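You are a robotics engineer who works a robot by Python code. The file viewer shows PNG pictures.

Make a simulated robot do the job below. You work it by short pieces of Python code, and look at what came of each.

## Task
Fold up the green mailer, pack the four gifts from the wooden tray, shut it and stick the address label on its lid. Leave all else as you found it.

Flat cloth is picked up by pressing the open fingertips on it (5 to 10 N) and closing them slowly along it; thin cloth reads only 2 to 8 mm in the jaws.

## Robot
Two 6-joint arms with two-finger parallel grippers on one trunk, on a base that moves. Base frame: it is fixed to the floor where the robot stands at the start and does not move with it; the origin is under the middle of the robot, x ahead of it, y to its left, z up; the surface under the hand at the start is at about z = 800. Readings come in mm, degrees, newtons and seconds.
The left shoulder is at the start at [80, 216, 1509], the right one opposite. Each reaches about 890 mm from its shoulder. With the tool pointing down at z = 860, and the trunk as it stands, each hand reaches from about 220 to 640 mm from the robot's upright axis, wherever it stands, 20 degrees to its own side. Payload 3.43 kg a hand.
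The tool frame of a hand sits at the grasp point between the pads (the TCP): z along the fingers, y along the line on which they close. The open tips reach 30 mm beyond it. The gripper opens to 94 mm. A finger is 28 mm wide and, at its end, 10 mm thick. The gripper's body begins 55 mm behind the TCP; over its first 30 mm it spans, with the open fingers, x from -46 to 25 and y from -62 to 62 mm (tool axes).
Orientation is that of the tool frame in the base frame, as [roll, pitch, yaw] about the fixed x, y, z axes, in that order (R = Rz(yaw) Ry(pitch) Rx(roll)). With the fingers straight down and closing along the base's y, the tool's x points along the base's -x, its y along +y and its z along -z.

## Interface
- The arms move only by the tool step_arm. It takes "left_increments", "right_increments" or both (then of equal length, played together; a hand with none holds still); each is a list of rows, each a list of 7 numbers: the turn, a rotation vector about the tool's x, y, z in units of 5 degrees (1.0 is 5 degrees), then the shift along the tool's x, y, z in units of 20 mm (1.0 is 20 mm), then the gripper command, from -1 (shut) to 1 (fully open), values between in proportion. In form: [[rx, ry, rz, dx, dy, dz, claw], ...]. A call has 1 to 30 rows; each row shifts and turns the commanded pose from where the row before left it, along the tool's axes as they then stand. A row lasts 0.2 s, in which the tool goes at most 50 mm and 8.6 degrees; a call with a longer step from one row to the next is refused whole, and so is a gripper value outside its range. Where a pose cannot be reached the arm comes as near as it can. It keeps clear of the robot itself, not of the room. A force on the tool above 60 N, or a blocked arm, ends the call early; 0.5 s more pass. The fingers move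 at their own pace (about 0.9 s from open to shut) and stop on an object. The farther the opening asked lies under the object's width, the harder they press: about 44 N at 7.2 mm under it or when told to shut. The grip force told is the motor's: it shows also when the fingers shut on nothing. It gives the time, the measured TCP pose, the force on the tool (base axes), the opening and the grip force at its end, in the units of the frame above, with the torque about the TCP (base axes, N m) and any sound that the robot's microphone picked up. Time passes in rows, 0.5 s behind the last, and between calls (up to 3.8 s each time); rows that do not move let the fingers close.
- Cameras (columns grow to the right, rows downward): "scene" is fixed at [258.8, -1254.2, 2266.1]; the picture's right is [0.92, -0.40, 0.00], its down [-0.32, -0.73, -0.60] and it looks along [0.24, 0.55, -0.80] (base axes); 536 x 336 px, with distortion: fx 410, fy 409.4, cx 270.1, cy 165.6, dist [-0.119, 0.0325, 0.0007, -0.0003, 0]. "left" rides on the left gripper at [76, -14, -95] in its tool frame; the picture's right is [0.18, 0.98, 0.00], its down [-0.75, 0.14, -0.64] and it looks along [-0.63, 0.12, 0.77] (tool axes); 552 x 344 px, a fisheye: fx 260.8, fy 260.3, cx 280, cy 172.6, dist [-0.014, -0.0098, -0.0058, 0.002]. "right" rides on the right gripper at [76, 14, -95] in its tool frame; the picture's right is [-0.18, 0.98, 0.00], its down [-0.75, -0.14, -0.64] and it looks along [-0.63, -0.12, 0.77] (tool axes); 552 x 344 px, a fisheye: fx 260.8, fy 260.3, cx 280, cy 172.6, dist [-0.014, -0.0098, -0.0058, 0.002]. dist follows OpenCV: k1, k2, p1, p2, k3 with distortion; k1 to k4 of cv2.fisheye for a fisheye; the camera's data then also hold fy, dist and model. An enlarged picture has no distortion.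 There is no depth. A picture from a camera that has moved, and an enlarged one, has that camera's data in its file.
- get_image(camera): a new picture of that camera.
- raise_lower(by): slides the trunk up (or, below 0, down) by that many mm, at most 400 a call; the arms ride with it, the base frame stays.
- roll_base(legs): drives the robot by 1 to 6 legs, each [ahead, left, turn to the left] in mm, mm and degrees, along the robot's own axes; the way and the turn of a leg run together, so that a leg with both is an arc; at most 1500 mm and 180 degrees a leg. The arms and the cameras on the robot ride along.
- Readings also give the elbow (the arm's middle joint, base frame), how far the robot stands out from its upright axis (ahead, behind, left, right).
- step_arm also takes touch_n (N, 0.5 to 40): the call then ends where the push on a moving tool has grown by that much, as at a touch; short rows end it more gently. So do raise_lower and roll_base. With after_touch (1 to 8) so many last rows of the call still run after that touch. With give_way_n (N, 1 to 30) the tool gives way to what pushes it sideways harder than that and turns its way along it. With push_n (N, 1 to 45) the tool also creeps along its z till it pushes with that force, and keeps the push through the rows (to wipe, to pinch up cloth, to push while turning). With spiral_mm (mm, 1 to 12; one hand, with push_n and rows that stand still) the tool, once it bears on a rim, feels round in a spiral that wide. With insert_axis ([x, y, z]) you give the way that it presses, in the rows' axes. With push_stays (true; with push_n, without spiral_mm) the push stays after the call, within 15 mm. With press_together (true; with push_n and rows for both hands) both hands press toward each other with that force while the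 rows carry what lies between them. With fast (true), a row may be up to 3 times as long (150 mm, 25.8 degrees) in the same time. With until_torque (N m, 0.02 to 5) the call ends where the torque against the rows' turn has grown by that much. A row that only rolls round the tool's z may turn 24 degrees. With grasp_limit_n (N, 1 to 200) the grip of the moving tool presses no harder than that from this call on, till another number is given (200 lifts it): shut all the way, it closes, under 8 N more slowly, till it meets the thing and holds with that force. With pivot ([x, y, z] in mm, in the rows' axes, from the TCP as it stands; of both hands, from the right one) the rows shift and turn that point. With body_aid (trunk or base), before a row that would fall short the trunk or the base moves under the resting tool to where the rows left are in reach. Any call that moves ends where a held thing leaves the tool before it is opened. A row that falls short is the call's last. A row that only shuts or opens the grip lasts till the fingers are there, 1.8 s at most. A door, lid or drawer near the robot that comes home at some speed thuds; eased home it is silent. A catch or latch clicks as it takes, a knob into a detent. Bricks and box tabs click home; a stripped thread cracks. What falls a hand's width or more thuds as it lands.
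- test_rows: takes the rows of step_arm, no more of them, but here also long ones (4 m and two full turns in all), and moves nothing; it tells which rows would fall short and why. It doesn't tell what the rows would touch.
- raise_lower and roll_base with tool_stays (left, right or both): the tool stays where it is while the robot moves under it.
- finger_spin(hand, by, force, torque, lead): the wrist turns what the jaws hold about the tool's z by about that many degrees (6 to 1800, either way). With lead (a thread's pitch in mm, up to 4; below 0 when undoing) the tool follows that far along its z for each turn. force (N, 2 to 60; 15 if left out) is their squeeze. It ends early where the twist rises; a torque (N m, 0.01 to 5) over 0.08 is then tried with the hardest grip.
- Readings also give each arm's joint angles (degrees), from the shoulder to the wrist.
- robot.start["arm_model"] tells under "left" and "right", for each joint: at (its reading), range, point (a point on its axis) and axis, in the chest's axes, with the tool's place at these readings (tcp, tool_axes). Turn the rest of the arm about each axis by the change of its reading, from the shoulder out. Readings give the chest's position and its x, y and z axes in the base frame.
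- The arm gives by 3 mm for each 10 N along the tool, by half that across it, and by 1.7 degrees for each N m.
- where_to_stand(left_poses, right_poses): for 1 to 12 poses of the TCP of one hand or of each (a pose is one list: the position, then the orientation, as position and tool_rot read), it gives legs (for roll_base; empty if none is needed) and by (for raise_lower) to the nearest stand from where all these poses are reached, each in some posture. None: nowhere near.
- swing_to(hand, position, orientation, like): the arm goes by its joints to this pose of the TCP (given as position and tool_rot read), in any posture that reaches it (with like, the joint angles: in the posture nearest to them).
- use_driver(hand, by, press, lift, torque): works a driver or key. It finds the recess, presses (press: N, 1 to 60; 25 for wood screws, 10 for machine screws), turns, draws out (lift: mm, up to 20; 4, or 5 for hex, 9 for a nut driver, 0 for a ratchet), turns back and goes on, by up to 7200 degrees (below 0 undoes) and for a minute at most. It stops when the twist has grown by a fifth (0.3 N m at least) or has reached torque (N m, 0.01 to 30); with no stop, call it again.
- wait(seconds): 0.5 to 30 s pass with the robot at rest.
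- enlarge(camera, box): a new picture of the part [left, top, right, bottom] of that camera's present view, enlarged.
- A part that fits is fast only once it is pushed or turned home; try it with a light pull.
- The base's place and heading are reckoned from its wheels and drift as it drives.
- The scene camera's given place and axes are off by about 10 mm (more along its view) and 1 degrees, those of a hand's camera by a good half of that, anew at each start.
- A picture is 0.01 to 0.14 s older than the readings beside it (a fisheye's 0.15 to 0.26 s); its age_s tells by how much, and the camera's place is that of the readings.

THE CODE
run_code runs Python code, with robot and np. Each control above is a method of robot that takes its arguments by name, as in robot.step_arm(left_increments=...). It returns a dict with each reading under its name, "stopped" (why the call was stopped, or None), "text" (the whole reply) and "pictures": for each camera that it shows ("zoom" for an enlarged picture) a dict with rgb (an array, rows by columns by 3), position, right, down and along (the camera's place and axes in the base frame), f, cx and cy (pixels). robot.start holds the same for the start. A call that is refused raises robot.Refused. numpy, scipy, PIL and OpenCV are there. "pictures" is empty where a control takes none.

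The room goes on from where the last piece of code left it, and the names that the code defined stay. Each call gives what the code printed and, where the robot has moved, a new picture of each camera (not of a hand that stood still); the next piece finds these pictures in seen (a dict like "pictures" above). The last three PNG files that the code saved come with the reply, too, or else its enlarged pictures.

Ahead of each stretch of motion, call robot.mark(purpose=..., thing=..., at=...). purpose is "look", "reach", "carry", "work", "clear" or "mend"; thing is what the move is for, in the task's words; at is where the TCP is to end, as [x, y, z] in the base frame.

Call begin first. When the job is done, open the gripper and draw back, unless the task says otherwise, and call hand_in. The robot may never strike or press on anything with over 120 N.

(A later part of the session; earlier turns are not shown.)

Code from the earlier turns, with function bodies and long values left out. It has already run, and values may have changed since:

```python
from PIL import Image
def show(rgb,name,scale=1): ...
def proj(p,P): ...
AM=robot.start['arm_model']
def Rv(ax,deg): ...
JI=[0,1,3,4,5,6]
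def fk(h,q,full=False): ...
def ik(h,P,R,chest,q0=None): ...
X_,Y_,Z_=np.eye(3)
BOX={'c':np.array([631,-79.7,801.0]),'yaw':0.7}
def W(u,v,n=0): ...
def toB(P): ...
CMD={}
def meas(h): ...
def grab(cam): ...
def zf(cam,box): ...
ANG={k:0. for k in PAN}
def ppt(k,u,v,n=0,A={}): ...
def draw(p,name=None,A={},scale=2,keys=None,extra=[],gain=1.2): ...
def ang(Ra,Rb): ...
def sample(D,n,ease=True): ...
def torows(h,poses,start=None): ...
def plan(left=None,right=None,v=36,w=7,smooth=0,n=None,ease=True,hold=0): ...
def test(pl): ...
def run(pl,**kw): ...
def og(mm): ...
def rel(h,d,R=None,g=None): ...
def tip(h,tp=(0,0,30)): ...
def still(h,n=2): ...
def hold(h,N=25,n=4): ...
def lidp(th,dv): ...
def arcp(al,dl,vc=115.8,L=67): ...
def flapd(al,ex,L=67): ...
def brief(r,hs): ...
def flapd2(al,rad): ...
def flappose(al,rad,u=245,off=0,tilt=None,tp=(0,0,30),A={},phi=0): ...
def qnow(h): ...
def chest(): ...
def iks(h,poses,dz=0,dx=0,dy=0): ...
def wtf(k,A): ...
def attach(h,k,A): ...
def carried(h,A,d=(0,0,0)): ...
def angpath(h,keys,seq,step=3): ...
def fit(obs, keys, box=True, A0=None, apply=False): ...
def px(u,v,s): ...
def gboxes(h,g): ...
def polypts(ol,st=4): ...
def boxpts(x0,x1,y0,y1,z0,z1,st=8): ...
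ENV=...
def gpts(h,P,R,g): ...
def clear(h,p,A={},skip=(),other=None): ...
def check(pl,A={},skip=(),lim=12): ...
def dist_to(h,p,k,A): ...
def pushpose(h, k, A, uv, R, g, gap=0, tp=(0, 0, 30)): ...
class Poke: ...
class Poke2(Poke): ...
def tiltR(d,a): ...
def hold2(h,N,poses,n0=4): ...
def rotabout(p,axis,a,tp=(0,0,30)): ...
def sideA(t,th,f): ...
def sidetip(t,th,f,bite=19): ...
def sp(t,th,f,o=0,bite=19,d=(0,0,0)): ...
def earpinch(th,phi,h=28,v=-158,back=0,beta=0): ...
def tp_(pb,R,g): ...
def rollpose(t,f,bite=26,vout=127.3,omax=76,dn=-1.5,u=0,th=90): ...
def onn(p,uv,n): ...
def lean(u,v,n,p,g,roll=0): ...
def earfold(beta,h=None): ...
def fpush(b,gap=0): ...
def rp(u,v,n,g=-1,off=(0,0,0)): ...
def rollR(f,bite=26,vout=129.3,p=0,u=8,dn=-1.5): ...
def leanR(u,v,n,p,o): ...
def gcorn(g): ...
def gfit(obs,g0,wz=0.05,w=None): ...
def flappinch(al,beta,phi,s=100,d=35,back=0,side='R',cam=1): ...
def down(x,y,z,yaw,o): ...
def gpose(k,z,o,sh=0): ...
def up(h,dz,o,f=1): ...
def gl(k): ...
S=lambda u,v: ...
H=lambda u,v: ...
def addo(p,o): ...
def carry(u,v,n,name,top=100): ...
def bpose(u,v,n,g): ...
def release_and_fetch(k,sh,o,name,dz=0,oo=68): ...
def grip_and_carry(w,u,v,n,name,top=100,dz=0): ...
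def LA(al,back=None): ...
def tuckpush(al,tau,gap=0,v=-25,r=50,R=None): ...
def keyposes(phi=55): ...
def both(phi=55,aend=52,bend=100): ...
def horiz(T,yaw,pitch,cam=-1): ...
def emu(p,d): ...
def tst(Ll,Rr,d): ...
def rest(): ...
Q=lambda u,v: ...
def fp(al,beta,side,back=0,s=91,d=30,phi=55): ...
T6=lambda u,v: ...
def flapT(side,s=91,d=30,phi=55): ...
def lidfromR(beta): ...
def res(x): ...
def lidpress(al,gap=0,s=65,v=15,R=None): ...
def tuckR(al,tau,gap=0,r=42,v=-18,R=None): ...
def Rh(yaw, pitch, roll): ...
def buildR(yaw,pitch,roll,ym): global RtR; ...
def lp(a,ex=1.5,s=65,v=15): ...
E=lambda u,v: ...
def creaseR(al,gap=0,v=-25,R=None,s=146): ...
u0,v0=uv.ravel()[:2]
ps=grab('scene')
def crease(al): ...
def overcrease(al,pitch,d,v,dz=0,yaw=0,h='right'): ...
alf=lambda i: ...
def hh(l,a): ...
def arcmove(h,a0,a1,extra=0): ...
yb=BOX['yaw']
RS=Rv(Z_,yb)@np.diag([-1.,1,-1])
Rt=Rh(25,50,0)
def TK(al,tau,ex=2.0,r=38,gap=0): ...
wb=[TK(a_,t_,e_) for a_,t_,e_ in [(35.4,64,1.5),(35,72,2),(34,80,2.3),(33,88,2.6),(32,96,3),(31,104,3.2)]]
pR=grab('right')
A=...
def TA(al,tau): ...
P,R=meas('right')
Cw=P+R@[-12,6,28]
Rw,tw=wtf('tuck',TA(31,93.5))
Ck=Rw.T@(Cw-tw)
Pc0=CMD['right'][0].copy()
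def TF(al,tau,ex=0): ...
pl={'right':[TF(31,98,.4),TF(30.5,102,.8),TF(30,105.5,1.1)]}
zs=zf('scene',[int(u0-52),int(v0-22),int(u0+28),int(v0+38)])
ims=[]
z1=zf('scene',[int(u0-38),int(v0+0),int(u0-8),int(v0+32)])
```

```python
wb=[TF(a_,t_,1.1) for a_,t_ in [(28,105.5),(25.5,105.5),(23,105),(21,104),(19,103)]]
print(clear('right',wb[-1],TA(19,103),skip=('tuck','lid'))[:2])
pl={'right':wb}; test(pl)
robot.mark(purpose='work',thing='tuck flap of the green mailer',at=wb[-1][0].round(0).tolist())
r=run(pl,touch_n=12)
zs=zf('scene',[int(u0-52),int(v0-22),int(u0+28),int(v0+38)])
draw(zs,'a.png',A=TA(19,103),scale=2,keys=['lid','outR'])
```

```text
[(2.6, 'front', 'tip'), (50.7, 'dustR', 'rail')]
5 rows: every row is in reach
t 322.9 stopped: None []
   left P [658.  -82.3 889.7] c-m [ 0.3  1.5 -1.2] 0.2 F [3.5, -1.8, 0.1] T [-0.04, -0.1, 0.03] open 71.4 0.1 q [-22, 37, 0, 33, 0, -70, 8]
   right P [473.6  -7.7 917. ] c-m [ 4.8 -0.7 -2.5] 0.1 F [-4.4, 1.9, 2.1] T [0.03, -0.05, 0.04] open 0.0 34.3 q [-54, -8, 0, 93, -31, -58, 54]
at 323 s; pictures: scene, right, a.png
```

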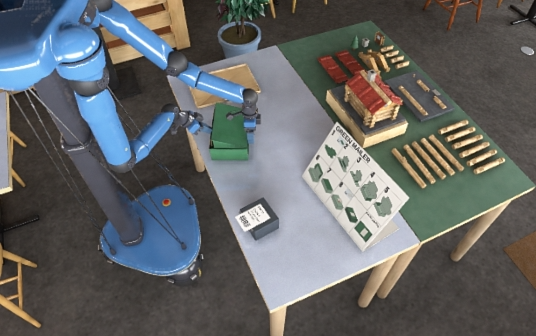

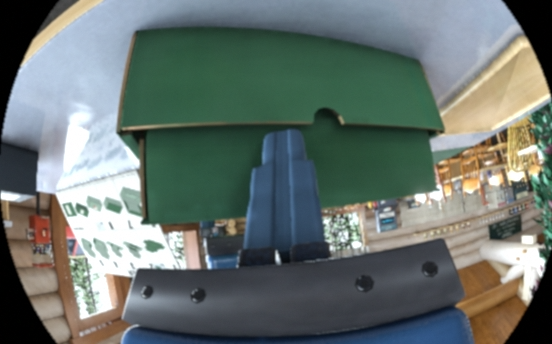

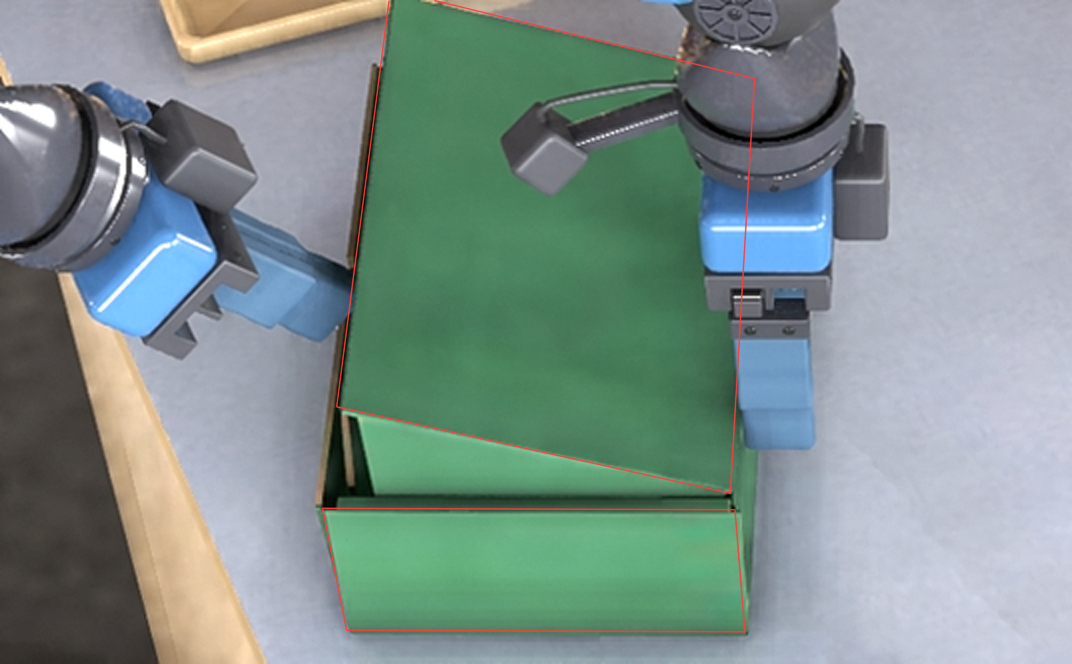

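```python
print(JI, [AM['right']['range'][i] for i in JI]); print(AM['right'])
def ikb(h,p,st,q0=None):
    Rz=Rv(Z_,-st[2]); c=np.array([st[0],st[1],st[3]])
    return ik(h,Rz@(np.asarray(p[0])-c),Rz@p[1],[0,0,0],q0)
st0=(90.6,10.2,-10.5,1502.1)
print(ikb('right',meas('right'),st0,qnow('right')))
def allik(h,p,st):
    out=[]
    for q0 in ([-30,0,90,-60,-60,0],[-30,0,90,60,60,0],[60,0,60,-90,90,-50],[60,0,60,90,-90,130],[0,0,90,120,-60,-150],[0,0,90,-120,60,150]):
        q,e,m=ikb(h,p,st,q0)
        if e<3 and not any(np.abs(q-o).max()<3 for o in out): out.append(q)
    return [o.round().astype(int).tolist() for o in out]
PICK=horiz((465,-485.7,875),7.8,0)
for st in [st0,(90,10,-10.5,1400),(90,10,-10.5,1300),(0,60,-10.5,1350),(-30,100,-25,1350),(-60,150,-25,1300),(-20,-50,-10,1350)]:
    PLACE=horiz(W(-36,-10,90),BOX['yaw'],10)
    print(st,'pick',allik('right',PICK,st),'place',allik('right',PLACE,st))
```

```text
[0, 1, 3, 4, 5, 6] [[-107.0, 107.0], [-66.0, 124.0], [2.0, 147.0], [-164.0, 164.0], [-115.0, 115.0], [-172.0, 172.0]]
{'at': [31.08, 14.38, 0.0, 91.93, 0.0, -106.32, -31.08], 'range': [[-107.0, 107.0], [-66.0, 124.0], [0.0, 0.0], [2.0, 147.0], [-164.0, 164.0], [-115.0, 115.0], [-172.0, 172.0]], 'point': [[79.6, -215.5, 102.1], [79.7, -215.5, 0.3], [102.8, -229.4, -105.1], [187.6, -280.5, -341.6], [280.0, -336.2, -348.6], [457.5, -443.2, -287.8], [457.5, -443.2, -357.8]], 'axis': [[0.0002, -0.0001, -1.0], [-0.5162, -0.8565, 0.0], [0.0, 0.0, 0.0], [-0.5162, -0.8565, 0.0], [0.8219, -0.4954, 0.2811], [-0.5162, -0.8564, 0.0001], [0.0001, -0.0001, -1.0]], 'slides': [False, False, False, False, False, False, False], 'tcp': [457.5, -443.2, -492.8], 'tool_axes': [[-1.0, 0.0, -0.0001], [0.0, 1.0, -0.0001], [0.0001, -0.0001, -1.0]]}
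(array([-54.71337514,  -8.47118651,  93.53276449, -31.33266774,
       -58.00506882,  54.02576362]), 5.825450374004042e-06, 52.28662485558719)
(90.6, 10.2, -10.5, 1502.1) pick [] place [[-66, 19, 29, -89, -76, 41], [-66, 19, 29, 91, 76, -139]]
(90, 10, -10.5, 1400) pick [[61, 1, 65, -85, 80, -25], [61, 1, 65, 95, -80, 155]] place [[-66, 5, 72, -82, -78, 12], [-66, 5, 72, 98, 78, -168]]
(90, 10, -10.5, 1300) pick [[61, -5, 91, -89, 79, -4]] place [[-66, 2, 94, -79, -81, -7], [-66, 2, 94, 101, 81, 172]]
(0, 60, -10.5, 1350) pick [[51, 11, 62, -84, 70, -18], [51, 11, 62, 96, -70, 162]] place [[-51, 6, 79, -81, -65, 0]]
(-30, 100, -25, 1350) pick [[29, 31, 31, -76, 66, -31], [29, 31, 31, 104, -65, 149]] place [[-54, 15, 68, -83, -53, 2]]
(-60, 150, -25, 1300) pick [[30, 46, 12, -75, 67, -35], [30, 46, 12, 105, -67, 145]] place [[-47, 15, 77, -74, -48, -12], [-47, 15, 77, 106, 48, 168]]
(-20, -50, -10, 1350) pick [[39, -3, 79, -81, 58, -16], [39, -3, 79, 99, -58, 164]] place [[-59, 23, 56, -83, -72, 9], [-59, 23, 56, 97, 72, -171]]
at 323 s; pictures: none, as the robot has not moved
```

```python
AL=19; ANG.update(TA(19,101))
P,R=CMD['right']; eu=Rv(Z_,yb)[:,0]; ev=Rv(Z_,yb)[:,1]
def HR(T,yaw,pitch,roll): 
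    R=horiz((0,0,0),yaw,pitch)[1]@Rv(Z_,90-roll); return (np.asarray(T,float)-R@[0,0,30],R,-1)
MID=HR((455,-290,1010),5,45,45)
wa=[(P-eu*8-ev*4+[0,0,2],R,-1),(P-eu*16-ev*25+[0,0,14],R,-1),HR((465,-130,975),2,48,12),MID]
print([ikb('right',p,st0,qnow('right'))[0].round().tolist() for p in wa])
G72=og(72)
def LP(al,gap=0,s=122):
    p=pushpose('left','lid',LA(al),(156.555+s,0),RS,G72,gap); return p
wl=[tp_((104,-30,60),RS,G72),tp_((104,-26,100),RS,G72),tp_((60,-15,135),RS,G72),tp_((-15,-2,142),RS,G72),LP(19,5)]
print(toB(wl[-1][0]-[0,0,30]))
a=plan(right=wa,v=34,w=7,smooth=8)['right']; l=plan(left=wl,v=32,smooth=14)['left']; l=[CMD['left']+(G72,)]*2+l
n=max(len(a),len(l)); a+=[a[-1]]*(n-len(a)); l+=[l[-1]]*(n-len(l)); pl={'left':l,'right':a}
print([toB(p[0]+p[1]@[0,0,30]).round(0).tolist() for p in a[:4]],[toB(p[0]+p[1]@[0,0,30]).round(0).tolist() for p in l])
check(pl,lim=30); test(pl); print(hh(l,a))
```

```text
[[-55.0, -9.0, 94.0, -32.0, -58.0, 55.0], [-55.0, -13.0, 100.0, -31.0, -60.0, 54.0], [-35.0, -26.0, 121.0, -18.0, -56.0, 15.0], [18.0, -28.0, 127.0, 27.0, -62.0, -84.0]]
[-3.26899922e+01 -3.59146120e-14  1.27737463e+02]
[[-90.0, -40.0, 94.0], [-92.0, -65.0, 110.0], [-84.0, -90.0, 127.0], [-75.0, -114.0, 144.0]] [[96.0, -30.0, 56.0], [96.0, -30.0, 56.0], [103.0, -29.0, 67.0], [103.0, -27.0, 92.0], [89.0, -22.0, 112.0], [69.0, -17.0, 128.0], [45.0, -12.0, 136.0], [20.0, -8.0, 139.0], [-6.0, -4.0, 141.0], [-25.0, -1.0, 134.0], [-33.0, -0.0, 128.0], [-33.0, -0.0, 128.0]]
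left 12 rows; near: {'back': (0.3, 'tip', 0), 'lid': (1.6, 'tip', 0), 'tuck': (23.6, 'tip', 10)}
right 12 rows; near: {'tuck': (-0.0, 'tip', 0), 'front': (12.4, 'tip', 0), 'lid': (3.5, 'tip', 2), 'dustR': (18.8, 'tip', 3)}
12 rows: every row is in reach
[58.5, 58.5, 69.0, 94.7, 101.4, 115.4, 129.7, 141.3, 143.3, 136.6, 130.2, 130.2]
at 323 s; pictures: scene
```

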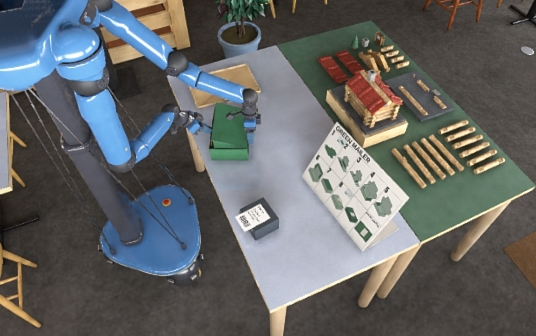

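```python
PICK=horiz((465,-485.7,875),7.8,0,cam=1); PRE=horiz((425,-491,875),7.8,0,cam=1)
for z in (1460,1440,1420,1400,1380):
    st=(90.6,10.2,-10.5,z)
    PLACE=horiz(W(-36,-10,88),BOX['yaw'],8,cam=1); OUT=horiz(W(-95,-10,95),BOX['yaw'],8,cam=1)
    print(z,'pre',allik('right',PRE,st),'pick',allik('right',PICK,st),'place',allik('right',PLACE,st),allik('right',OUT,st))
for z in (1420,1400):
  for bx,by in [(0,0),(-60,0),(-60,60),(-100,40)]:
    d=(bx,by,z-1502,0)
    PLACE=horiz(W(-36,-10,88),BOX['yaw'],8,cam=1); OUT=horiz(W(-75,-10,92),BOX['yaw'],8,cam=1)
    seq=[HR((480,-130,1000),0,45,-45),HR((500,-60,990),-15,30,-90),PLACE,OUT]
    pl_={'right':[emu(p,d) for p in seq],'left':[emu(tp_((60,60,250),RS,0),d)]*4}
    r_=robot.test_rows(**{h+'_increments':torows(h,p) for h,p in pl_.items()}); print(d,r_['text'][:330])
```

```text
1460 pre [[68, 9, 41, 92, -87, -40], [68, 9, 41, -88, 87, 140]] pick [[61, 10, 39, 97, -82, -41], [61, 10, 39, -83, 82, 139]] place [[-67, 12, 49, 92, 78, 29], [-67, 12, 49, -88, -78, -151]] [[-76, 9, 53, 97, 86, 27], [-76, 9, 53, -83, -86, -153]]
1440 pre [[68, 5, 51, 92, -87, -34], [68, 5, 51, -88, 87, 146]] pick [[61, 6, 50, 96, -81, -35], [61, 6, 50, -84, 81, 145]] place [[-67, 9, 57, 93, 78, 23], [-67, 9, 57, -87, -78, -157]] [[-76, 7, 61, 97, 87, 22], [-76, 7, 61, -83, -87, -158]]
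1420 pre [[68, 2, 59, 92, -87, -29], [68, 2, 59, -88, 87, 151]] pick [[61, 3, 58, 95, -80, -29], [61, 3, 58, -85, 80, 151]] place [[-67, 7, 64, 94, 78, 18], [-67, 7, 64, -86, -78, -161]] [[-76, 5, 67, 98, 87, 18], [-76, 5, 67, -82, -87, -162]]
1400 pre [[68, 0, 66, 92, -87, -24], [68, 0, 66, -88, 87, 156]] pick [[61, 1, 65, 95, -80, -25], [61, 1, 65, -85, 80, 155]] place [[-67, 5, 70, 95, 79, 14], [-67, 5, 70, -85, -79, -166]] [[-76, 4, 73, 98, 88, 13], [-76, 4, 72, -82, -88, -167]]
1380 pre [[68, -2, 72, 91, -86, -20], [68, -2, 72, -89, 87, 160]] pick [[61, -1, 71, 94, -80, -20], [61, -1, 71, -86, 80, 160]] place [[-67, 4, 75, 96, 79, 10], [-67, 4, 75, -84, -79, -170]] [[-76, 3, 78, 98, 88, 10], [-76, 3, 78, -82, -88, -170]]
(0, 0, -82, 0) left hand would fall short: row 1, 2, 3, 4 (row 1: joint 5 at its end (1 is at the shoulder); short by 74.0 mm and 0.0 degrees; no clear posture reaches the last pose from here; it does with the base -71.0 mm ahead and 71.0 to the left; it does with the tool turned by [11.0, -28.0, 0.0] degrees about the base axes; with body_aid
(-60, 0, -82, 0) left hand would fall short: row 1, 2, 3, 4 (row 1: joint 5 at its end (1 is at the shoulder); short by 39.0 mm and 0.0 degrees; no clear posture reaches the last pose from here; it does with the base -71.0 mm ahead and -71.0 to the left; it does with the tool turned by [5.0, -14.0, 0.0] degrees about the base axes; with body_aid
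(-60, 60, -82, 0) left hand would fall short: row 1, 2, 3, 4 (row 1: joint 5 at its end (1 is at the shoulder); short by 12.0 mm and 0.0 degrees; no clear posture reaches the last pose from here; it does with the base 0.0 mm ahead and 100.0 to the left; it does with the tool turned by [5.0, -14.0, 0.0] degrees about the base axes; with body_aid t
(-100, 40, -82, 0) right hand would fall short: row 3, 4 (row 3: joint 6 at its end (1 is at the shoulder); short by 56.0 mm and 10.0 degrees; another posture of the arm reaches the last pose; with body_aid the robot looks for a place from which the rows are in reach)
(0, 0, -102, 0) left hand would fall short: row 1, 2, 3, 4 (row 1: joint 5 at its end (1 is at the shoulder); short by 93.0 mm and 0.0 degrees; no clear posture reaches the last pose from here; it does with the base -141.0 mm ahead and -141.0 to the left; it does with the tool turned by [11.0, -28.0, 0.0] degrees about the base axes; with body_
(-60, 0, -102, 0) left hand would fall short: row 1, 2, 3, 4 (row 1: joint 5 at its end (1 is at the shoulder); short by 62.0 mm and 0.0 degrees; no clear posture reaches the last pose from here; it does with the base -71.0 mm ahead and -71.0 to the left; it does with the tool turned by [5.0, -14.0, 0.0] degrees about the base axes; with body_aid
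(-60, 60, -102, 0) left hand would fall short: row 1, 2, 3, 4 (row 1: joint 5 at its end (1 is at the shoulder); short by 34.0 mm and 0.0 degrees; no clear posture reaches the last pose from here; it does with the base 0.0 mm ahead and 100.0 to the left; it does with the tool turned by [5.0, -14.0, 0.0] degrees about the base axes; with body_aid t
(-100, 40, -102, 0) right hand would fall short: row 3, 4 (row 3: joint 6 at its end (1 is at the shoulder); short by 47.0 mm and 9.0 degrees; another posture of the arm reaches the last pose; with body_aid the robot looks for a place from which the rows are in reach)
at 323 s; pictures: scene
```

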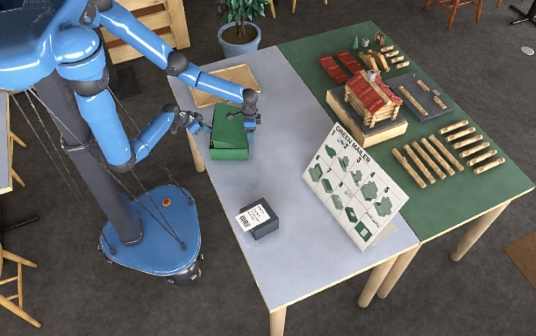

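```python
for z in (1460,):
  for bx,by in [(0,0),(-40,0),(0,60),(-40,60),(0,100)]:
    d=(bx,by,z-1502,0)
    PLACE=horiz(W(-36,-10,88),BOX['yaw'],10,cam=1); OUT=horiz(W(-68,-10,94),BOX['yaw'],10,cam=1)
    seq=[HR((480,-130,1000),0,45,-45),HR((500,-60,990),-15,35,-90),HR((530,-20,930),-22,22,-90),PLACE,OUT]
    pl_={'right':[emu(p,d) for p in seq],'left':[emu(tp_((40,-10,110),RS,0),d)]*5}
    r_=robot.test_rows(**{h+'_increments':torows(h,p) for h,p in pl_.items()}); print(d,[l[:260] for l in r_['text'].split('\n')])
```

```text
(0, 0, -42, 0) ['right hand would fall short: row 2, 3, 4, 5 (row 2: the arm would meet the other arm; short by 21.0 mm and 15.0 degrees; no clear posture reaches the last pose from here; it does with the base -71.0 mm ahead and 71.0 to the left; with body_aid the robot looks ']
(-40, 0, -42, 0) ['right hand would fall short: row 2, 3, 4, 5 (row 2: the arm would meet the other arm; short by 21.0 mm and 15.0 degrees; no clear posture reaches the last pose from here; it does with the base 0.0 mm ahead and 100.0 to the left; it does with the tool turned by']
(0, 60, -42, 0) ['right hand would fall short: row 2, 3, 4, 5 (row 2: the arm would meet the other arm; short by 4.0 mm and 3.0 degrees; no clear posture reaches the last pose from here; it does with the base 0.0 mm ahead and 100.0 to the left; it does with the tool turned by [']
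(-40, 60, -42, 0) ['right hand would fall short: row 3, 4, 5 (row 3: joint 6 at its end (1 is at the shoulder); short by 10.0 mm and 2.0 degrees; no clear posture reaches the last pose from here; it does with the base 0.0 mm ahead and 100.0 to the left; it does with the tool turn']
(0, 100, -42, 0) ['right hand would fall short: row 3, 4, 5 (row 3: joint 6 at its end (1 is at the shoulder); short by 11.0 mm and 2.0 degrees; another posture of the arm reaches the last pose; with body_aid the robot looks for a place from which the rows are in reach)']
at 323 s; pictures: scene
```

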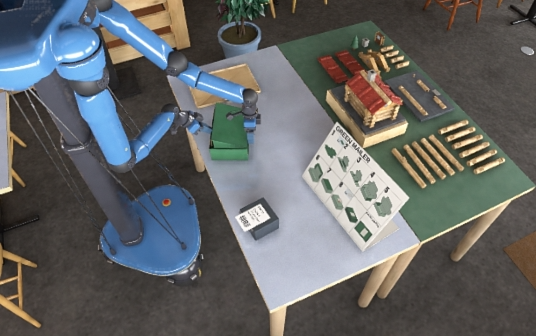

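```python
def fkb(h,q,st):
    P,R=fk(h,q); Rz=Rv(Z_,st[2]); return (Rz@P+np.array([st[0],st[1],st[3]]),Rz@R)
P,R=CMD['right']
b1=(P-eu*14+[0,0,3],R,-1); b2=(P-eu*24-ev*22+[0,0,8],R,-1); b3=(P-eu*30-ev*70+[0,0,20],Rh(25,44,8),-1)
print([ikb('right',p,st0,qnow('right'))[0].round().tolist() for p in (b1,b2,b3)])
PREH=horiz((405,-494,920),7.8,0,cam=-1)
qe,e,m=ikb('right',PREH,st0,[68,9,41,-88,87,-40]); print(qe.round(),e)
q3=ikb('right',b3,st0,qnow('right'))[0]
for t in np.linspace(0,1,11):
    q=q3+(qe-q3)*t; P_,R_=fkb('right',q,st0); print(round(t,1),q.round(),(P_+R_[:,2]*30).round(0),R_[:,2].round(2),R_[:,0].round(2))
```

```text
[[-57.0, -9.0, 94.0, -32.0, -59.0, 56.0], [-57.0, -13.0, 98.0, -32.0, -60.0, 56.0], [-57.0, -22.0, 105.0, -39.0, -55.0, 53.0]]
[ 72.   8.  42. -90.  90. -39.] 6.921951179521291e-12
0.0 [-57. -22. 105. -39. -55.  53.] [444. -60. 914.] [ 0.72  0.01 -0.69] [-0.69 -0.15 -0.71]
0.1 [-44. -19.  98. -45. -40.  44.] [507. -90. 917.] [ 0.81 -0.   -0.59] [-0.57 -0.25 -0.78]
0.2 [-32. -16.  92. -50. -26.  35.] [ 559. -135.  921.] [ 0.88 -0.02 -0.48] [-0.45 -0.38 -0.81]
0.3 [-19. -13.  86. -55. -11.  26.] [ 595. -188.  923.] [ 0.92 -0.03 -0.39] [-0.34 -0.53 -0.78]
0.4 [ -6. -10.  80. -60.   3.  16.] [ 614. -246.  923.] [ 0.95 -0.03 -0.31] [-0.25 -0.67 -0.7 ]
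0.5 [  7.  -7.  74. -65.  18.   7.] [ 617. -304.  920.] [ 0.97 -0.02 -0.25] [-0.17 -0.79 -0.59]
0.6 [ 20.  -4.  67. -70.  32.  -2.] [ 603. -360.  915.] [ 0.98  0.   -0.21] [-0.1  -0.88 -0.47]
0.7 [ 33.  -1.  61. -75.  47. -11.] [ 573. -409.  911.] [ 0.98  0.03 -0.17] [-0.03 -0.94 -0.34]
0.8 [ 46.   2.  55. -80.  61. -21.] [ 528. -450.  908.] [ 0.99  0.07 -0.13] [ 0.04 -0.98 -0.22]
0.9 [ 59.   5.  49. -85.  76. -30.] [ 471. -478.  911.] [ 0.99  0.1  -0.08] [ 0.1  -0.99 -0.11]
1.0 [ 72.   8.  42. -90.  90. -39.] [ 405. -494.  920.] [ 0.99  0.14 -0.  ] [ 0.14 -0.99 -0.  ]
at 323 s; pictures: none, as the robot has not moved
```

```python
from scipy.interpolate import CubicSpline, PchipInterpolator
print(ENV.keys())
def jrows(h,qs,st,g,v=42,w=7,wj=14,ts=None,ease=True):
    qs=np.array(qs,float)
    if ts is None: ts=np.r_[0,np.cumsum(np.abs(np.diff(qs,axis=0)).max(1))]
    f=PchipInterpolator(ts,qs); T=np.linspace(0,ts[-1],400); Q=f(T); F=[fkb(h,q,st) for q in Q]
    dt=[max(np.linalg.norm(F[i+1][0]-F[i][0])/v,ang(F[i][1],F[i+1][1])/w,np.abs(Q[i+1]-Q[i]).max()/wj) for i in range(len(F)-1)]
    C=np.r_[0,np.cumsum(dt)]; n=int(np.ceil(C[-1]))+2
    sp=np.ones(n); sp[[0,-1]]=.3; sp[[1,-2]]=.7; s=np.cumsum(sp)/sp.sum()*C[-1]
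    out=[fkb(h,f(np.interp(x,C,T)),st) for x in s]
    return [(p[0],p[1],g) for p in out],[f(np.interp(x,C,T)) for x in s]
qa=ikb('right',CMD['right'],st0,qnow('right'))[0]
qb=[ikb('right',p,st0,qnow('right'))[0] for p in (b1,b2)]
qs=[qa]+qb+[[-56,-24,108,-38,-57,54],[-40,-30,113,-46,-42,44],[-15,-30,110,-56,-15,26],[15,-24,100,-68,20,4],[45,-12,80,-80,58,-18],[64,-1,58,-87,80,-32],qe]
a,QQ=jrows('right',qs,st0,-1,ts=[0,10,20,32,50,75,105,135,158,172])
for p,q in zip(a,QQ): print(q.round(),(p[0]+p[1][:,2]*30).round(0),p[1][:,2].round(2),clear('right',p,TA(19,101),skip=('hand',))[:2])
test({'right':a})
```

```text
dict_keys(['tray', 'gifts', 'disp', 'sheet'])
[-56.  -8.  93. -32. -59.  56.] [487.  -2. 893.] [ 0.64  0.01 -0.77] [(1.4, 'tuck', 'tip'), (11.2, 'front', 'tip')]
[-57. -13.  99. -32. -60.  56.] [466. -20. 900.] [ 0.64  0.01 -0.77] [(14.0, 'tuck', 'tip'), (24.3, 'front', 'tip')]
[-57. -19. 104. -35. -59.  55.] [445. -54. 908.] [ 0.67 -0.01 -0.74] [(20.4, 'tuck', 'tip'), (27.6, 'lid', 'tip')]
[-55. -25. 109. -39. -56.  53.] [433. -90. 924.] [ 0.72 -0.03 -0.7 ] [(28.1, 'lid', 'tip'), (29.0, 'tuck', 'tip')]
[-48. -29. 112. -43. -49.  49.] [ 446. -126.  945.] [ 0.78 -0.05 -0.63] [(35.2, 'lid', 'tip'), (38.1, 'dustR', 'tip')]
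[-40. -30. 113. -46. -42.  44.] [ 467. -158.  966.] [ 0.83 -0.08 -0.55] [(62.4, 'dustR', 'tip'), (63.0, 'lid', 'tip')]
[-32. -30. 113. -49. -34.  38.] [ 486. -182.  983.] [ 0.88 -0.11 -0.47] [(87.4, 'dustR', 'tip'), (87.8, 'lid', 'tip')]
[-25. -30. 112. -52. -26.  33.] [ 499. -207.  995.] [ 0.91 -0.12 -0.39] [(104.3, 'lid', 'rail'), (107.1, 'dustR', 'rail')]
[-17. -30. 110. -55. -18.  28.] [ 506. -230. 1003.] [ 0.93 -0.14 -0.33] [(116.8, 'lid', 'rail'), (118.6, 'dustR', 'rail')]
[-10. -30. 109. -58. -10.  23.] [ 511. -251. 1010.] [ 0.95 -0.15 -0.27] [(129.8, 'lid', 'rail'), (131.1, 'dustR', 'rail')]
[ -3. -29. 107. -61.  -2.  18.] [ 517. -271. 1016.] [ 0.97 -0.15 -0.22] [(141.1, 'lid', 'rail'), (141.5, 'dustR', 'rail')]
[  3. -27. 105. -63.   6.  13.] [ 524. -290. 1020.] [ 0.98 -0.14 -0.17] [(143.9, 'disp', 'cam'), (148.9, 'table', '')]
[ 10. -25. 102. -66.  14.   8.] [ 528. -310. 1021.] [ 0.98 -0.13 -0.13] [(121.0, 'disp', 'cam'), (151.5, 'table', '')]
[ 17. -24.  99. -69.  22.   3.] [ 529. -329. 1018.] [ 0.99 -0.11 -0.1 ] [(100.7, 'disp', 'cam'), (153.1, 'table', '')]
[ 24. -21.  95. -72.  31.  -3.] [ 528. -349. 1011.] [ 0.99 -0.09 -0.08] [(86.4, 'disp', 'cam'), (152.5, 'table', '')]
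[ 32. -18.  90. -75.  41.  -8.] [ 523. -370. 1000.] [ 1.   -0.05 -0.06] [(81.4, 'disp', 'cam'), (145.0, 'table', '')]
[ 40. -14.  84. -78.  52. -15.] [ 511. -396.  983.] [ 1.   -0.   -0.06] [(63.4, 'disp', 'rail'), (129.2, 'table', '')]
[ 49. -10.  76. -82.  63. -21.] [ 490. -422.  961.] [ 1.    0.04 -0.06] [(47.7, 'disp', 'rail'), (109.2, 'table', '')]
[ 57.  -6.  67. -85.  72. -27.] [ 463. -443.  938.] [ 1.    0.07 -0.07] [(45.7, 'disp', 'finger'), (87.3, 'table', '')]
[ 65.   0.  56. -87.  82. -33.] [ 433. -465.  921.] [ 0.99  0.1  -0.05] [(33.3, 'disp', 'tip'), (69.0, 'table', '')]
[ 70.   6.  47. -89.  88. -37.] [ 413. -485.  919.] [ 0.99  0.13 -0.02] [(42.0, 'disp', 'tip'), (63.9, 'table', '')]
[ 72.   8.  42. -90.  90. -39.] [ 405. -494.  920.] [ 0.99  0.14 -0.  ] [(49.5, 'disp', 'tip'), (64.0, 'table', '')]
22 rows: right hand would fall short: row 16, 17, 18, 19, 20, 21, 22 (row 16: the arm would meet the robot's body; short by 21.0 mm and 6.0 degrees; another posture of the arm reaches the last pose; with body_aid the robot looks for a place from which the rows are in reach)
at 323 s; pictures: scene
```

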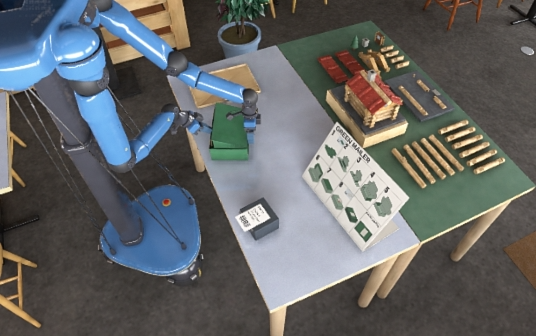

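```python
for mid in ([[-15,-26,108,-56,-15,26],[15,-15,96,-68,20,4],[45,-3,76,-80,58,-18],[64,4,56,-87,80,-32]],
            [[-15,-24,106,-56,-15,26],[15,-11,92,-68,20,4],[45,1,72,-80,58,-18],[64,6,54,-87,80,-32]]):
    qs=[qa]+qb+[[-56,-24,108,-38,-57,54],[-40,-29,112,-46,-42,44]]+mid+[qe]
    a,QQ=jrows('right',qs,st0,-1,ts=[0,10,20,32,50,75,105,135,158,172])
    for p,q in list(zip(a,QQ))[8::2]: print(q.round(),(p[0]+p[1][:,2]*30).round(0),p[1][:,2].round(2),clear('right',p,TA(19,101),skip=('hand',))[:2])
    test({'right':a})
```

```text
[-19. -27. 109. -54. -19.  29.] [ 528. -221. 1007.] [ 0.94 -0.13 -0.32] [(104.0, 'lid', 'rail'), (104.9, 'dustR', 'rail')]
[ -6. -24. 105. -59.  -5.  20.] [ 555. -266. 1030.] [ 0.97 -0.15 -0.19] [(140.4, 'dustR', 'rail'), (140.4, 'lid', 'rail')]
[  6. -19. 101. -64.   9.  11.] [ 579. -313. 1047.] [ 0.99 -0.14 -0.08] [(115.8, 'disp', 'cam'), (167.4, 'table', '')]
[ 18. -14.  95. -69.  23.   2.] [ 589. -364. 1051.] [ 0.99 -0.11 -0.01] [(103.4, 'disp', 'cam'), (179.7, 'table', '')]
[ 31.  -9.  87. -74.  40.  -8.] [ 578. -418. 1038.] [ 1.   -0.05  0.01] [(101.4, 'disp', 'rail'), (177.2, 'table', '')]
[ 46.  -3.  75. -80.  59. -19.] [ 536. -472. 1003.] [ 1.    0.03 -0.02] [(71.5, 'disp', 'rail'), (148.5, 'table', '')]
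[ 59.   2.  62. -85.  74. -28.] [ 475. -499.  959.] [ 1.    0.07 -0.05] [(63.0, 'disp', 'rail'), (105.9, 'table', '')]
[ 70.   7.  46. -89.  88. -37.] [ 416. -498.  925.] [ 0.99  0.13 -0.02] [(46.0, 'disp', 'tip'), (69.9, 'table', '')]
24 rows: every row is in reach
[-18. -25. 107. -55. -18.  28.] [ 541. -223. 1005.] [ 0.94 -0.14 -0.31] [(101.0, 'lid', 'rail'), (101.1, 'dustR', 'rail')]
[ -5. -20. 102. -60.  -4.  19.] [ 575. -271. 1027.] [ 0.97 -0.15 -0.17] [(140.5, 'dustR', 'rail'), (140.5, 'lid', 'rail')]
[  7. -15.  96. -65.  10.  10.] [ 603. -325. 1044.] [ 0.99 -0.14 -0.07] [(103.6, 'disp', 'cam'), (165.3, 'table', '')]
[ 20.  -9.  89. -70.  26.   1.] [ 611. -384. 1048.] [ 0.99 -0.11 -0.  ] [(101.3, 'disp', 'cam'), (178.2, 'table', '')]
[ 33.  -3.  81. -75.  43.  -9.] [ 594. -446. 1035.] [ 1.   -0.04  0.01] [(97.9, 'disp', 'rail'), (174.7, 'table', '')]
[ 48.   2.  70. -81.  61. -20.] [ 542. -497. 1000.] [ 1.    0.03 -0.02] [(69.2, 'disp', 'rail'), (146.1, 'table', '')]
[ 60.   5.  58. -86.  76. -29.] [ 474. -515.  958.] [ 1.    0.08 -0.05] [(64.4, 'disp', 'finger'), (104.7, 'table', '')]
[ 70.   8.  45. -89.  88. -38.] [ 415. -500.  925.] [ 0.99  0.13 -0.01] [(46.8, 'disp', 'tip'), (69.8, 'table', '')]
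24 rows: every row is in reach
at 323 s; pictures: scene
```

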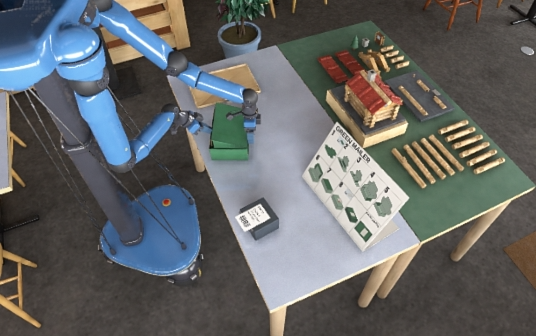

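```python
mid=[[-15,-26,108,-56,-15,26],[15,-15,96,-68,20,4],[45,-3,76,-80,58,-18],[64,4,56,-87,80,-32]]
Q1=[-56,-24,108,-38,-57,54]
a=plan(right=[b1,b2,fkb('right',Q1,st0)+(-1,)],v=26,smooth=6)['right']; print([toB(p[0]+p[1]@[0,0,30]).round(0).tolist() for p in a])
a=[(CMD['right'][0]-eu*6+[0,0,1],CMD['right'][1],-1)]+a
l=[CMD['left']+(G72,)]*2+plan(left=[tp_((104,-30,60),RS,G72),tp_((104,-26,100),RS,G72),tp_((90,-20,122),RS,G72)],n=len(a)-2,smooth=5)['left']
pl={'left':l,'right':a}; check(pl,lim=30); test(pl)
robot.mark(purpose='clear',thing='tuck flap of the green mailer',at=a[-1][0].round(0).tolist())
r=run(pl)
zs=zf('scene',[int(u0-52),int(v0-22),int(u0+28),int(v0+38)])
draw(zs,'a.png',A=TA(19,103),scale=2,keys=['lid','outR'])
```

```text
[[-90.0, -30.0, 91.0], [-101.0, -44.0, 95.0], [-105.0, -63.0, 100.0], [-106.0, -81.0, 105.0], [-108.0, -100.0, 110.0], [-109.0, -115.0, 114.0], [-109.0, -123.0, 116.0]]
left 8 rows; near: {'back': (0.3, 'tip', 0), 'lid': (1.6, 'tip', 0)}
right 8 rows; near: {'tuck': (-2.2, 'tip', 0), 'front': (6.4, 'tip', 0), 'lid': (15.6, 'finger', 0)}
8 rows: every row is in reach
t 325.0 stopped: None []
   left P [655.9 -69.8 955.5] c-m [ 1.1  0.6 -1. ] 0.1 F [0.0, -0.2, 0.5] T [-0.01, -0.03, -0.02] open 71.4 0.0 q [-21, 30, 0, 59, 0, -89, 7]
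   right P [411.6 -79.6 940.3] c-m [ 0.5 -0.2 -0.4] 0.1 F [-0.7, 0.0, -0.1] T [0.03, -0.01, -0.01] open 0.0 33.7 q [-56, -24, 0, 108, -38, -57, 54]
at 325 s; pictures: scene, right, left, a.png
```

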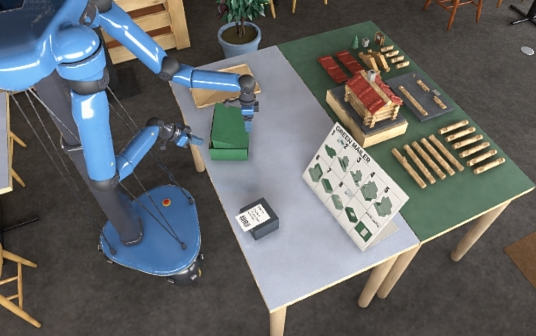

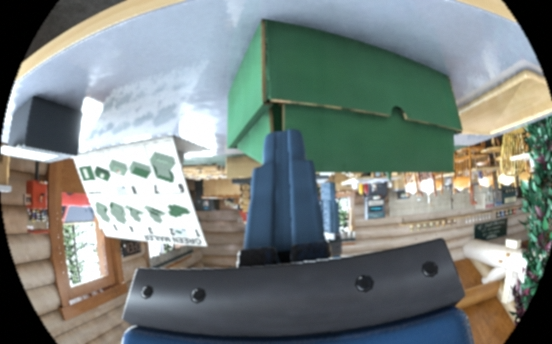

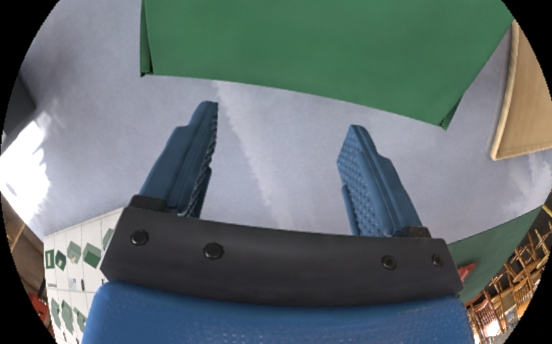

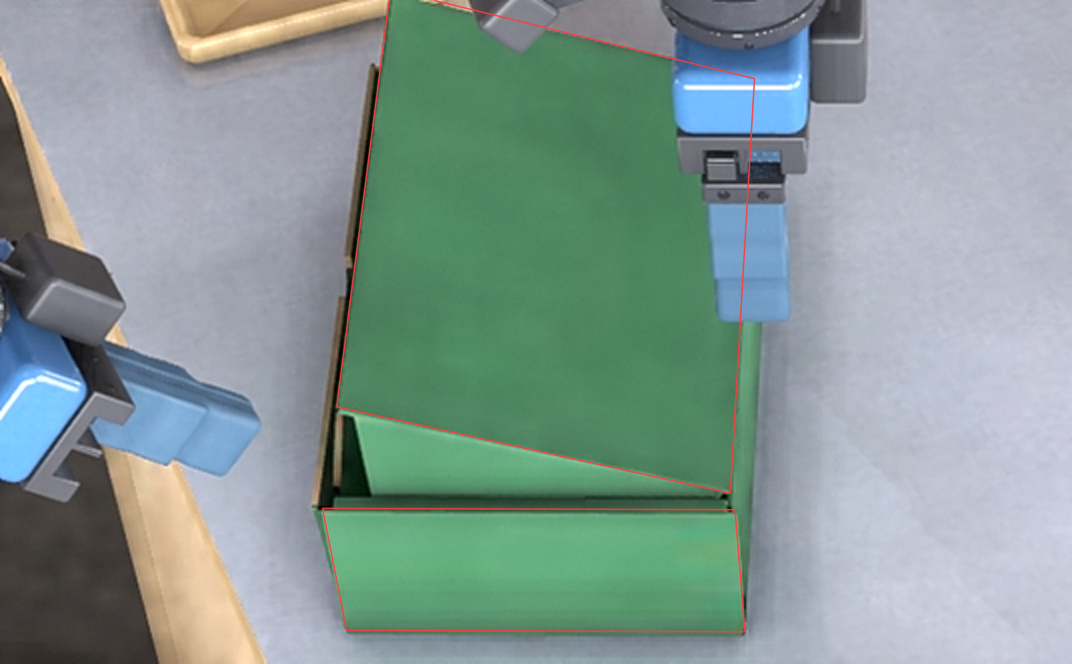

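```python
wl=[tp_((45,-12,137),RS,G72),tp_((-15,-2,140),RS,G72),LP(19,4,125)]
pl=plan(left=wl,v=32,smooth=14); check(pl,lim=30)
def LPs(al,ex=0):
    # front edge of the finger tips stays on the lid, 132 mm from the hinge
    C=toB(ppt('lid',156.555+132,0,-1.3,A=LA(al))); return tp_((C[0]+13,0,C[2]-ex),RS,G72)
print(toB(wl[-1][0]-[0,0,30]),[toB(LPs(a_)[0]-[0,0,30]).round(1).tolist() for a_ in (19,10,0,-3)])
wl[-1]=LPs(19,-4); pl=plan(left=wl,v=32,smooth=14)
robot.mark(purpose='reach',thing='lid of the green mailer',at=wl[-1][0].round(0).tolist())
r=run(pl)
pl={'left':[LPs(a_) for a_ in np.arange(19,-4.1,-1.75)]}
robot.mark(purpose='work',thing='lid of the green mailer',at=LPs(0)[0].round(0).tolist())
r=run(pl,touch_n=14)
print(toB(tip('left')).round(1))
zs=zf('scene',[int(u0-52),int(v0-22),int(u0+28),int(v0+38)])
draw(zs,'a.png',A=TA(0,90),scale=2,keys=['lid','outR'])
```

```text
left 7 rows; near: {'lid': (4.0, 'tip', 6), 'tuck': (20.3, 'tip', 6)}
[-3.59439990e+01 -7.40194676e-15  1.27501802e+02] [[-32.7, -0.0, 120.7], [-38.1, -0.0, 100.7], [-40.3, -0.0, 77.8], [-40.2, -0.0, 70.9]]
t 326.7 stopped: None []
   left P [551.6  -1.  957.5] c-m [ 1.8  0.6 -0.3] 0.1 F [0.6, -0.4, -0.9] T [0.01, 0.03, -0.03] open 71.4 0.1 q [-21, 8, 0, 92, 0, -99, 7]
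   right P [411.6 -79.5 940.3] c-m [ 0.5 -0.3 -0.4] 0.2 F [0.7, -1.2, -0.5] T [-0.01, 0.0, 0.0] open 0.0 33.4 q [-56, -24, 0, 108, -38, -58, 54]
t 329.9 stopped: None []
   left P [545.5   1.7 906.8] c-m [ 1.1  0.9 -5.1] 0.4 F [-0.2, 3.1, 12.8] T [-0.07, -0.1, 0.01] open 71.3 0.0 q [-21, 7, 0, 84, 0, -90, 7]
   right P [410.2 -77.9 940.6] c-m [ 1.9 -1.9 -0.7] 0.1 F [0.4, -0.3, 0.0] T [-0.02, -0.01, -0.01] open 0.0 34.5 q [-56, -24, 0, 108, -38, -57, 54]
[-40.6  -1.3  74.3]
at 330 s; pictures: scene, left, a.png
```

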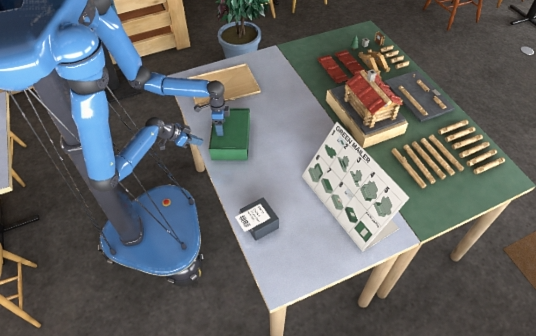

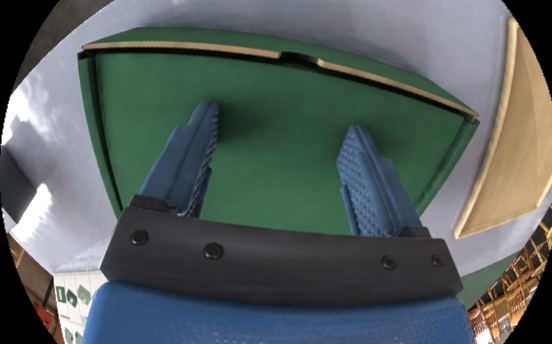

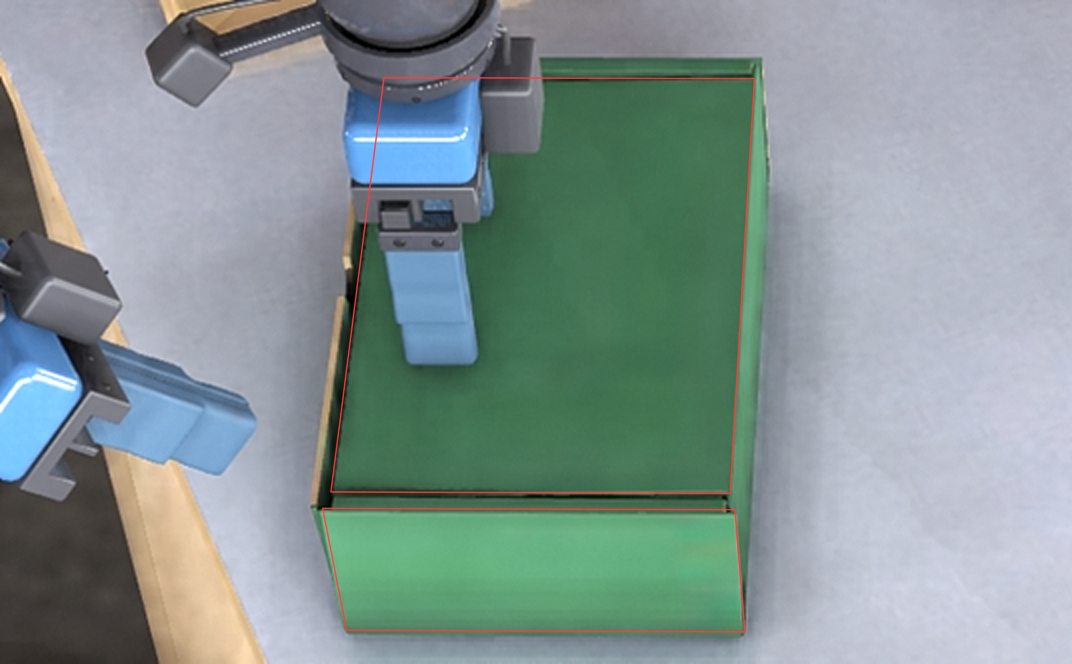

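```python
qa=ikb('right',CMD['right'],st0,qnow('right'))[0]
qs=[qa,[-40,-29,112,-46,-42,44]]+mid+[qe]
a,QQ=jrows('right',qs,st0,-1,ts=[32,50,75,105,135,158,172],w=7.5)
G36=og(36); n=len(a)
a=[(p[0],p[1],-1 if i<n-8 else -1+(G36+1)*min(1,(i-(n-9))/3)) for i,p in enumerate(a)]
G44=og(42)
l=plan(left=[tp_((-40,0,100),RS,G72),tp_((-10,15,150),RS,G72),tp_((40,30,188),RS,G44)],v=26,smooth=14)['left']; l+=[l[-1]]*(n-len(l))
pl={'left':l,'right':a}; ANG.update(TA(0,90)); check(pl,lim=45); test(pl)
robot.mark(purpose='reach',thing='address label',at=a[-1][0].round(0).tolist())
r=run(pl)
zs=zf('scene',[int(u0-52),int(v0-22),int(u0+28),int(v0+38)])
draw(zs,'a.png',scale=2,keys=['lid','outR'])
```

```text
left 25 rows; near: {'lid': (1.6, 'tip', 0), 'tuck': (25.1, 'tip', 0), 'front': (29.9, 'tip', 0)}
right 25 rows; near: {'table': (28.8, '', 0), 'front': (43.6, 'tip', 5), 'outR': (43.9, 'tip', 5), 'disp': (33.0, 'tip', 22)}
25 rows: right hand would fall short: row 1, 2, 3, 4 (row 1: the arm would meet the robot's body; short by 124.0 mm and 17.0 degrees; another posture of the arm reaches the last pose; with body_aid the robot looks for a place from which the rows are in reach)
Traceback (most recent call last):
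  File "code219", line 10, in <module>
    r=run(pl)
  File "code15", line 60, in run
    r=upd(robot.step_arm(**{h+'_increments':torows(h,p[i:i+30]) for h,p in pl.items()},**kw),False)
          ~~~~~~~~~~~~~~^^^^^^^^^^^^^^^^^^^^^^^^^^^^^^^^^^^^^^^^^^^^^^^^^^^^^^^^^^^^^^^^^^^^
Refused: row 1 steps farther than a row can; nothing moved
at 330 s; pictures: scene
```

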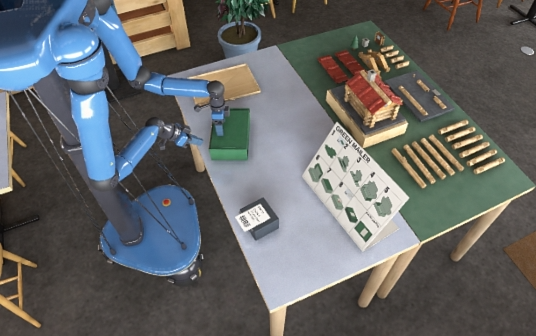

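```python
def ok(pl):
    r=robot.test_rows(**{h+'_increments':torows(h,p) for h,p in pl.items()}); print(len(list(pl.values())[0]),'rows:',r['text'][:500]); return 'every row is in reach' in r['text'] and 'fall short' not in r['text']
a,QQ=jrows('right',qs,st0,-1,ts=np.array([32,50,75,105,135,158,172])-32,w=7.5); n=len(a)
a=[(p[0],p[1],-1 if i<n-8 else -1+(G36+1)*min(1,(i-(n-9))/3)) for i,p in enumerate(a)]
l=plan(left=[tp_((-40,0,100),RS,G72),tp_((-10,15,150),RS,G72),tp_((40,30,188),RS,G44)],v=26,smooth=14)['left']; l+=[l[-1]]*(n-len(l))
pl={'left':l,'right':a}; check(pl,lim=60)
print(np.linalg.norm(a[0][0]-CMD['right'][0]),[ (p[0]+p[1][:,2]*30).round(0).tolist() for p in a[:6]])
print(ok(pl))
```

```text
left 20 rows; near: {'lid': (1.6, 'tip', 0), 'tuck': (25.1, 'tip', 0), 'front': (29.9, 'tip', 0)}
right 20 rows; near: {'front': (43.5, 'tip', 0), 'outR': (43.9, 'tip', 0), 'earFR': (45.7, 'tip', 0), 'ridgeR': (45.8, 'tip', 0), 'lid': (48.0, 'tip', 0), 'inR': (48.6, 'tip', 0), 'tuck': (49.4, 'tip', 0), 'dustR': (53.2, 'tip', 0), 'disp': (33.2, 'tip', 17)}
12.461103140156968 [[438.0, -91.0, 924.0], [448.0, -117.0, 938.0], [467.0, -150.0, 960.0], [492.0, -176.0, 979.0], [513.0, -200.0, 995.0], [530.0, -225.0, 1009.0]]
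20 rows: every row is in reach
True
at 330 s; pictures: scene
```

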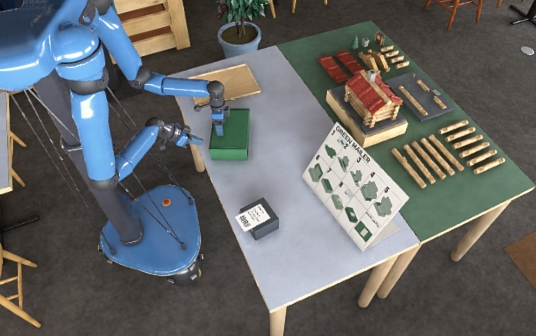

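```python
robot.mark(purpose='reach',thing='address label',at=a[-1][0].round(0).tolist())
r=run(pl)
zs=zf('scene',[int(u0-52),int(v0-22),int(u0+28),int(v0+38)])
draw(zs,'a.png',scale=2,keys=['lid','outR'])
LAB=np.array([(552.4,-435.4,875),(562,-510.7,875),(450,-525.7,875),(439.9,-451.1,875)])
c=proj(ps,LAB.mean(0)).ravel(); zl=zf('scene',[int(c[0]-45),int(c[1]-25),int(c[0]+35),int(c[1]+30)])
draw(zl,'b.png',scale=2,keys=[],extra=[LAB],gain=1.0)
pR=grab('right'); draw(pR,'c.png',scale=2,keys=[],extra=[LAB],gain=1.0)
```

```text
t 334.3 stopped: None []
   left P [ 631.4   -4.  1021.9] c-m [ 0.6  1.  -1.4] 0.2 F [-0.3, 0.1, -0.4] T [-0.01, -0.02, -0.02] open 41.7 0.1 q [-16, 20, 0, 86, 0, -106, 2]
   right P [ 373.8 -496.5  921.7] c-m [ 1.5 -1.6 -1.7] 0.2 F [-0.6, -0.1, -0.2] T [0.0, 0.01, -0.01] open 35.7 0.0 q [72, 8, 0, 44, -90, 90, -38]
at 334 s; pictures: scene, right, left, a.png, b.png, c.png
```

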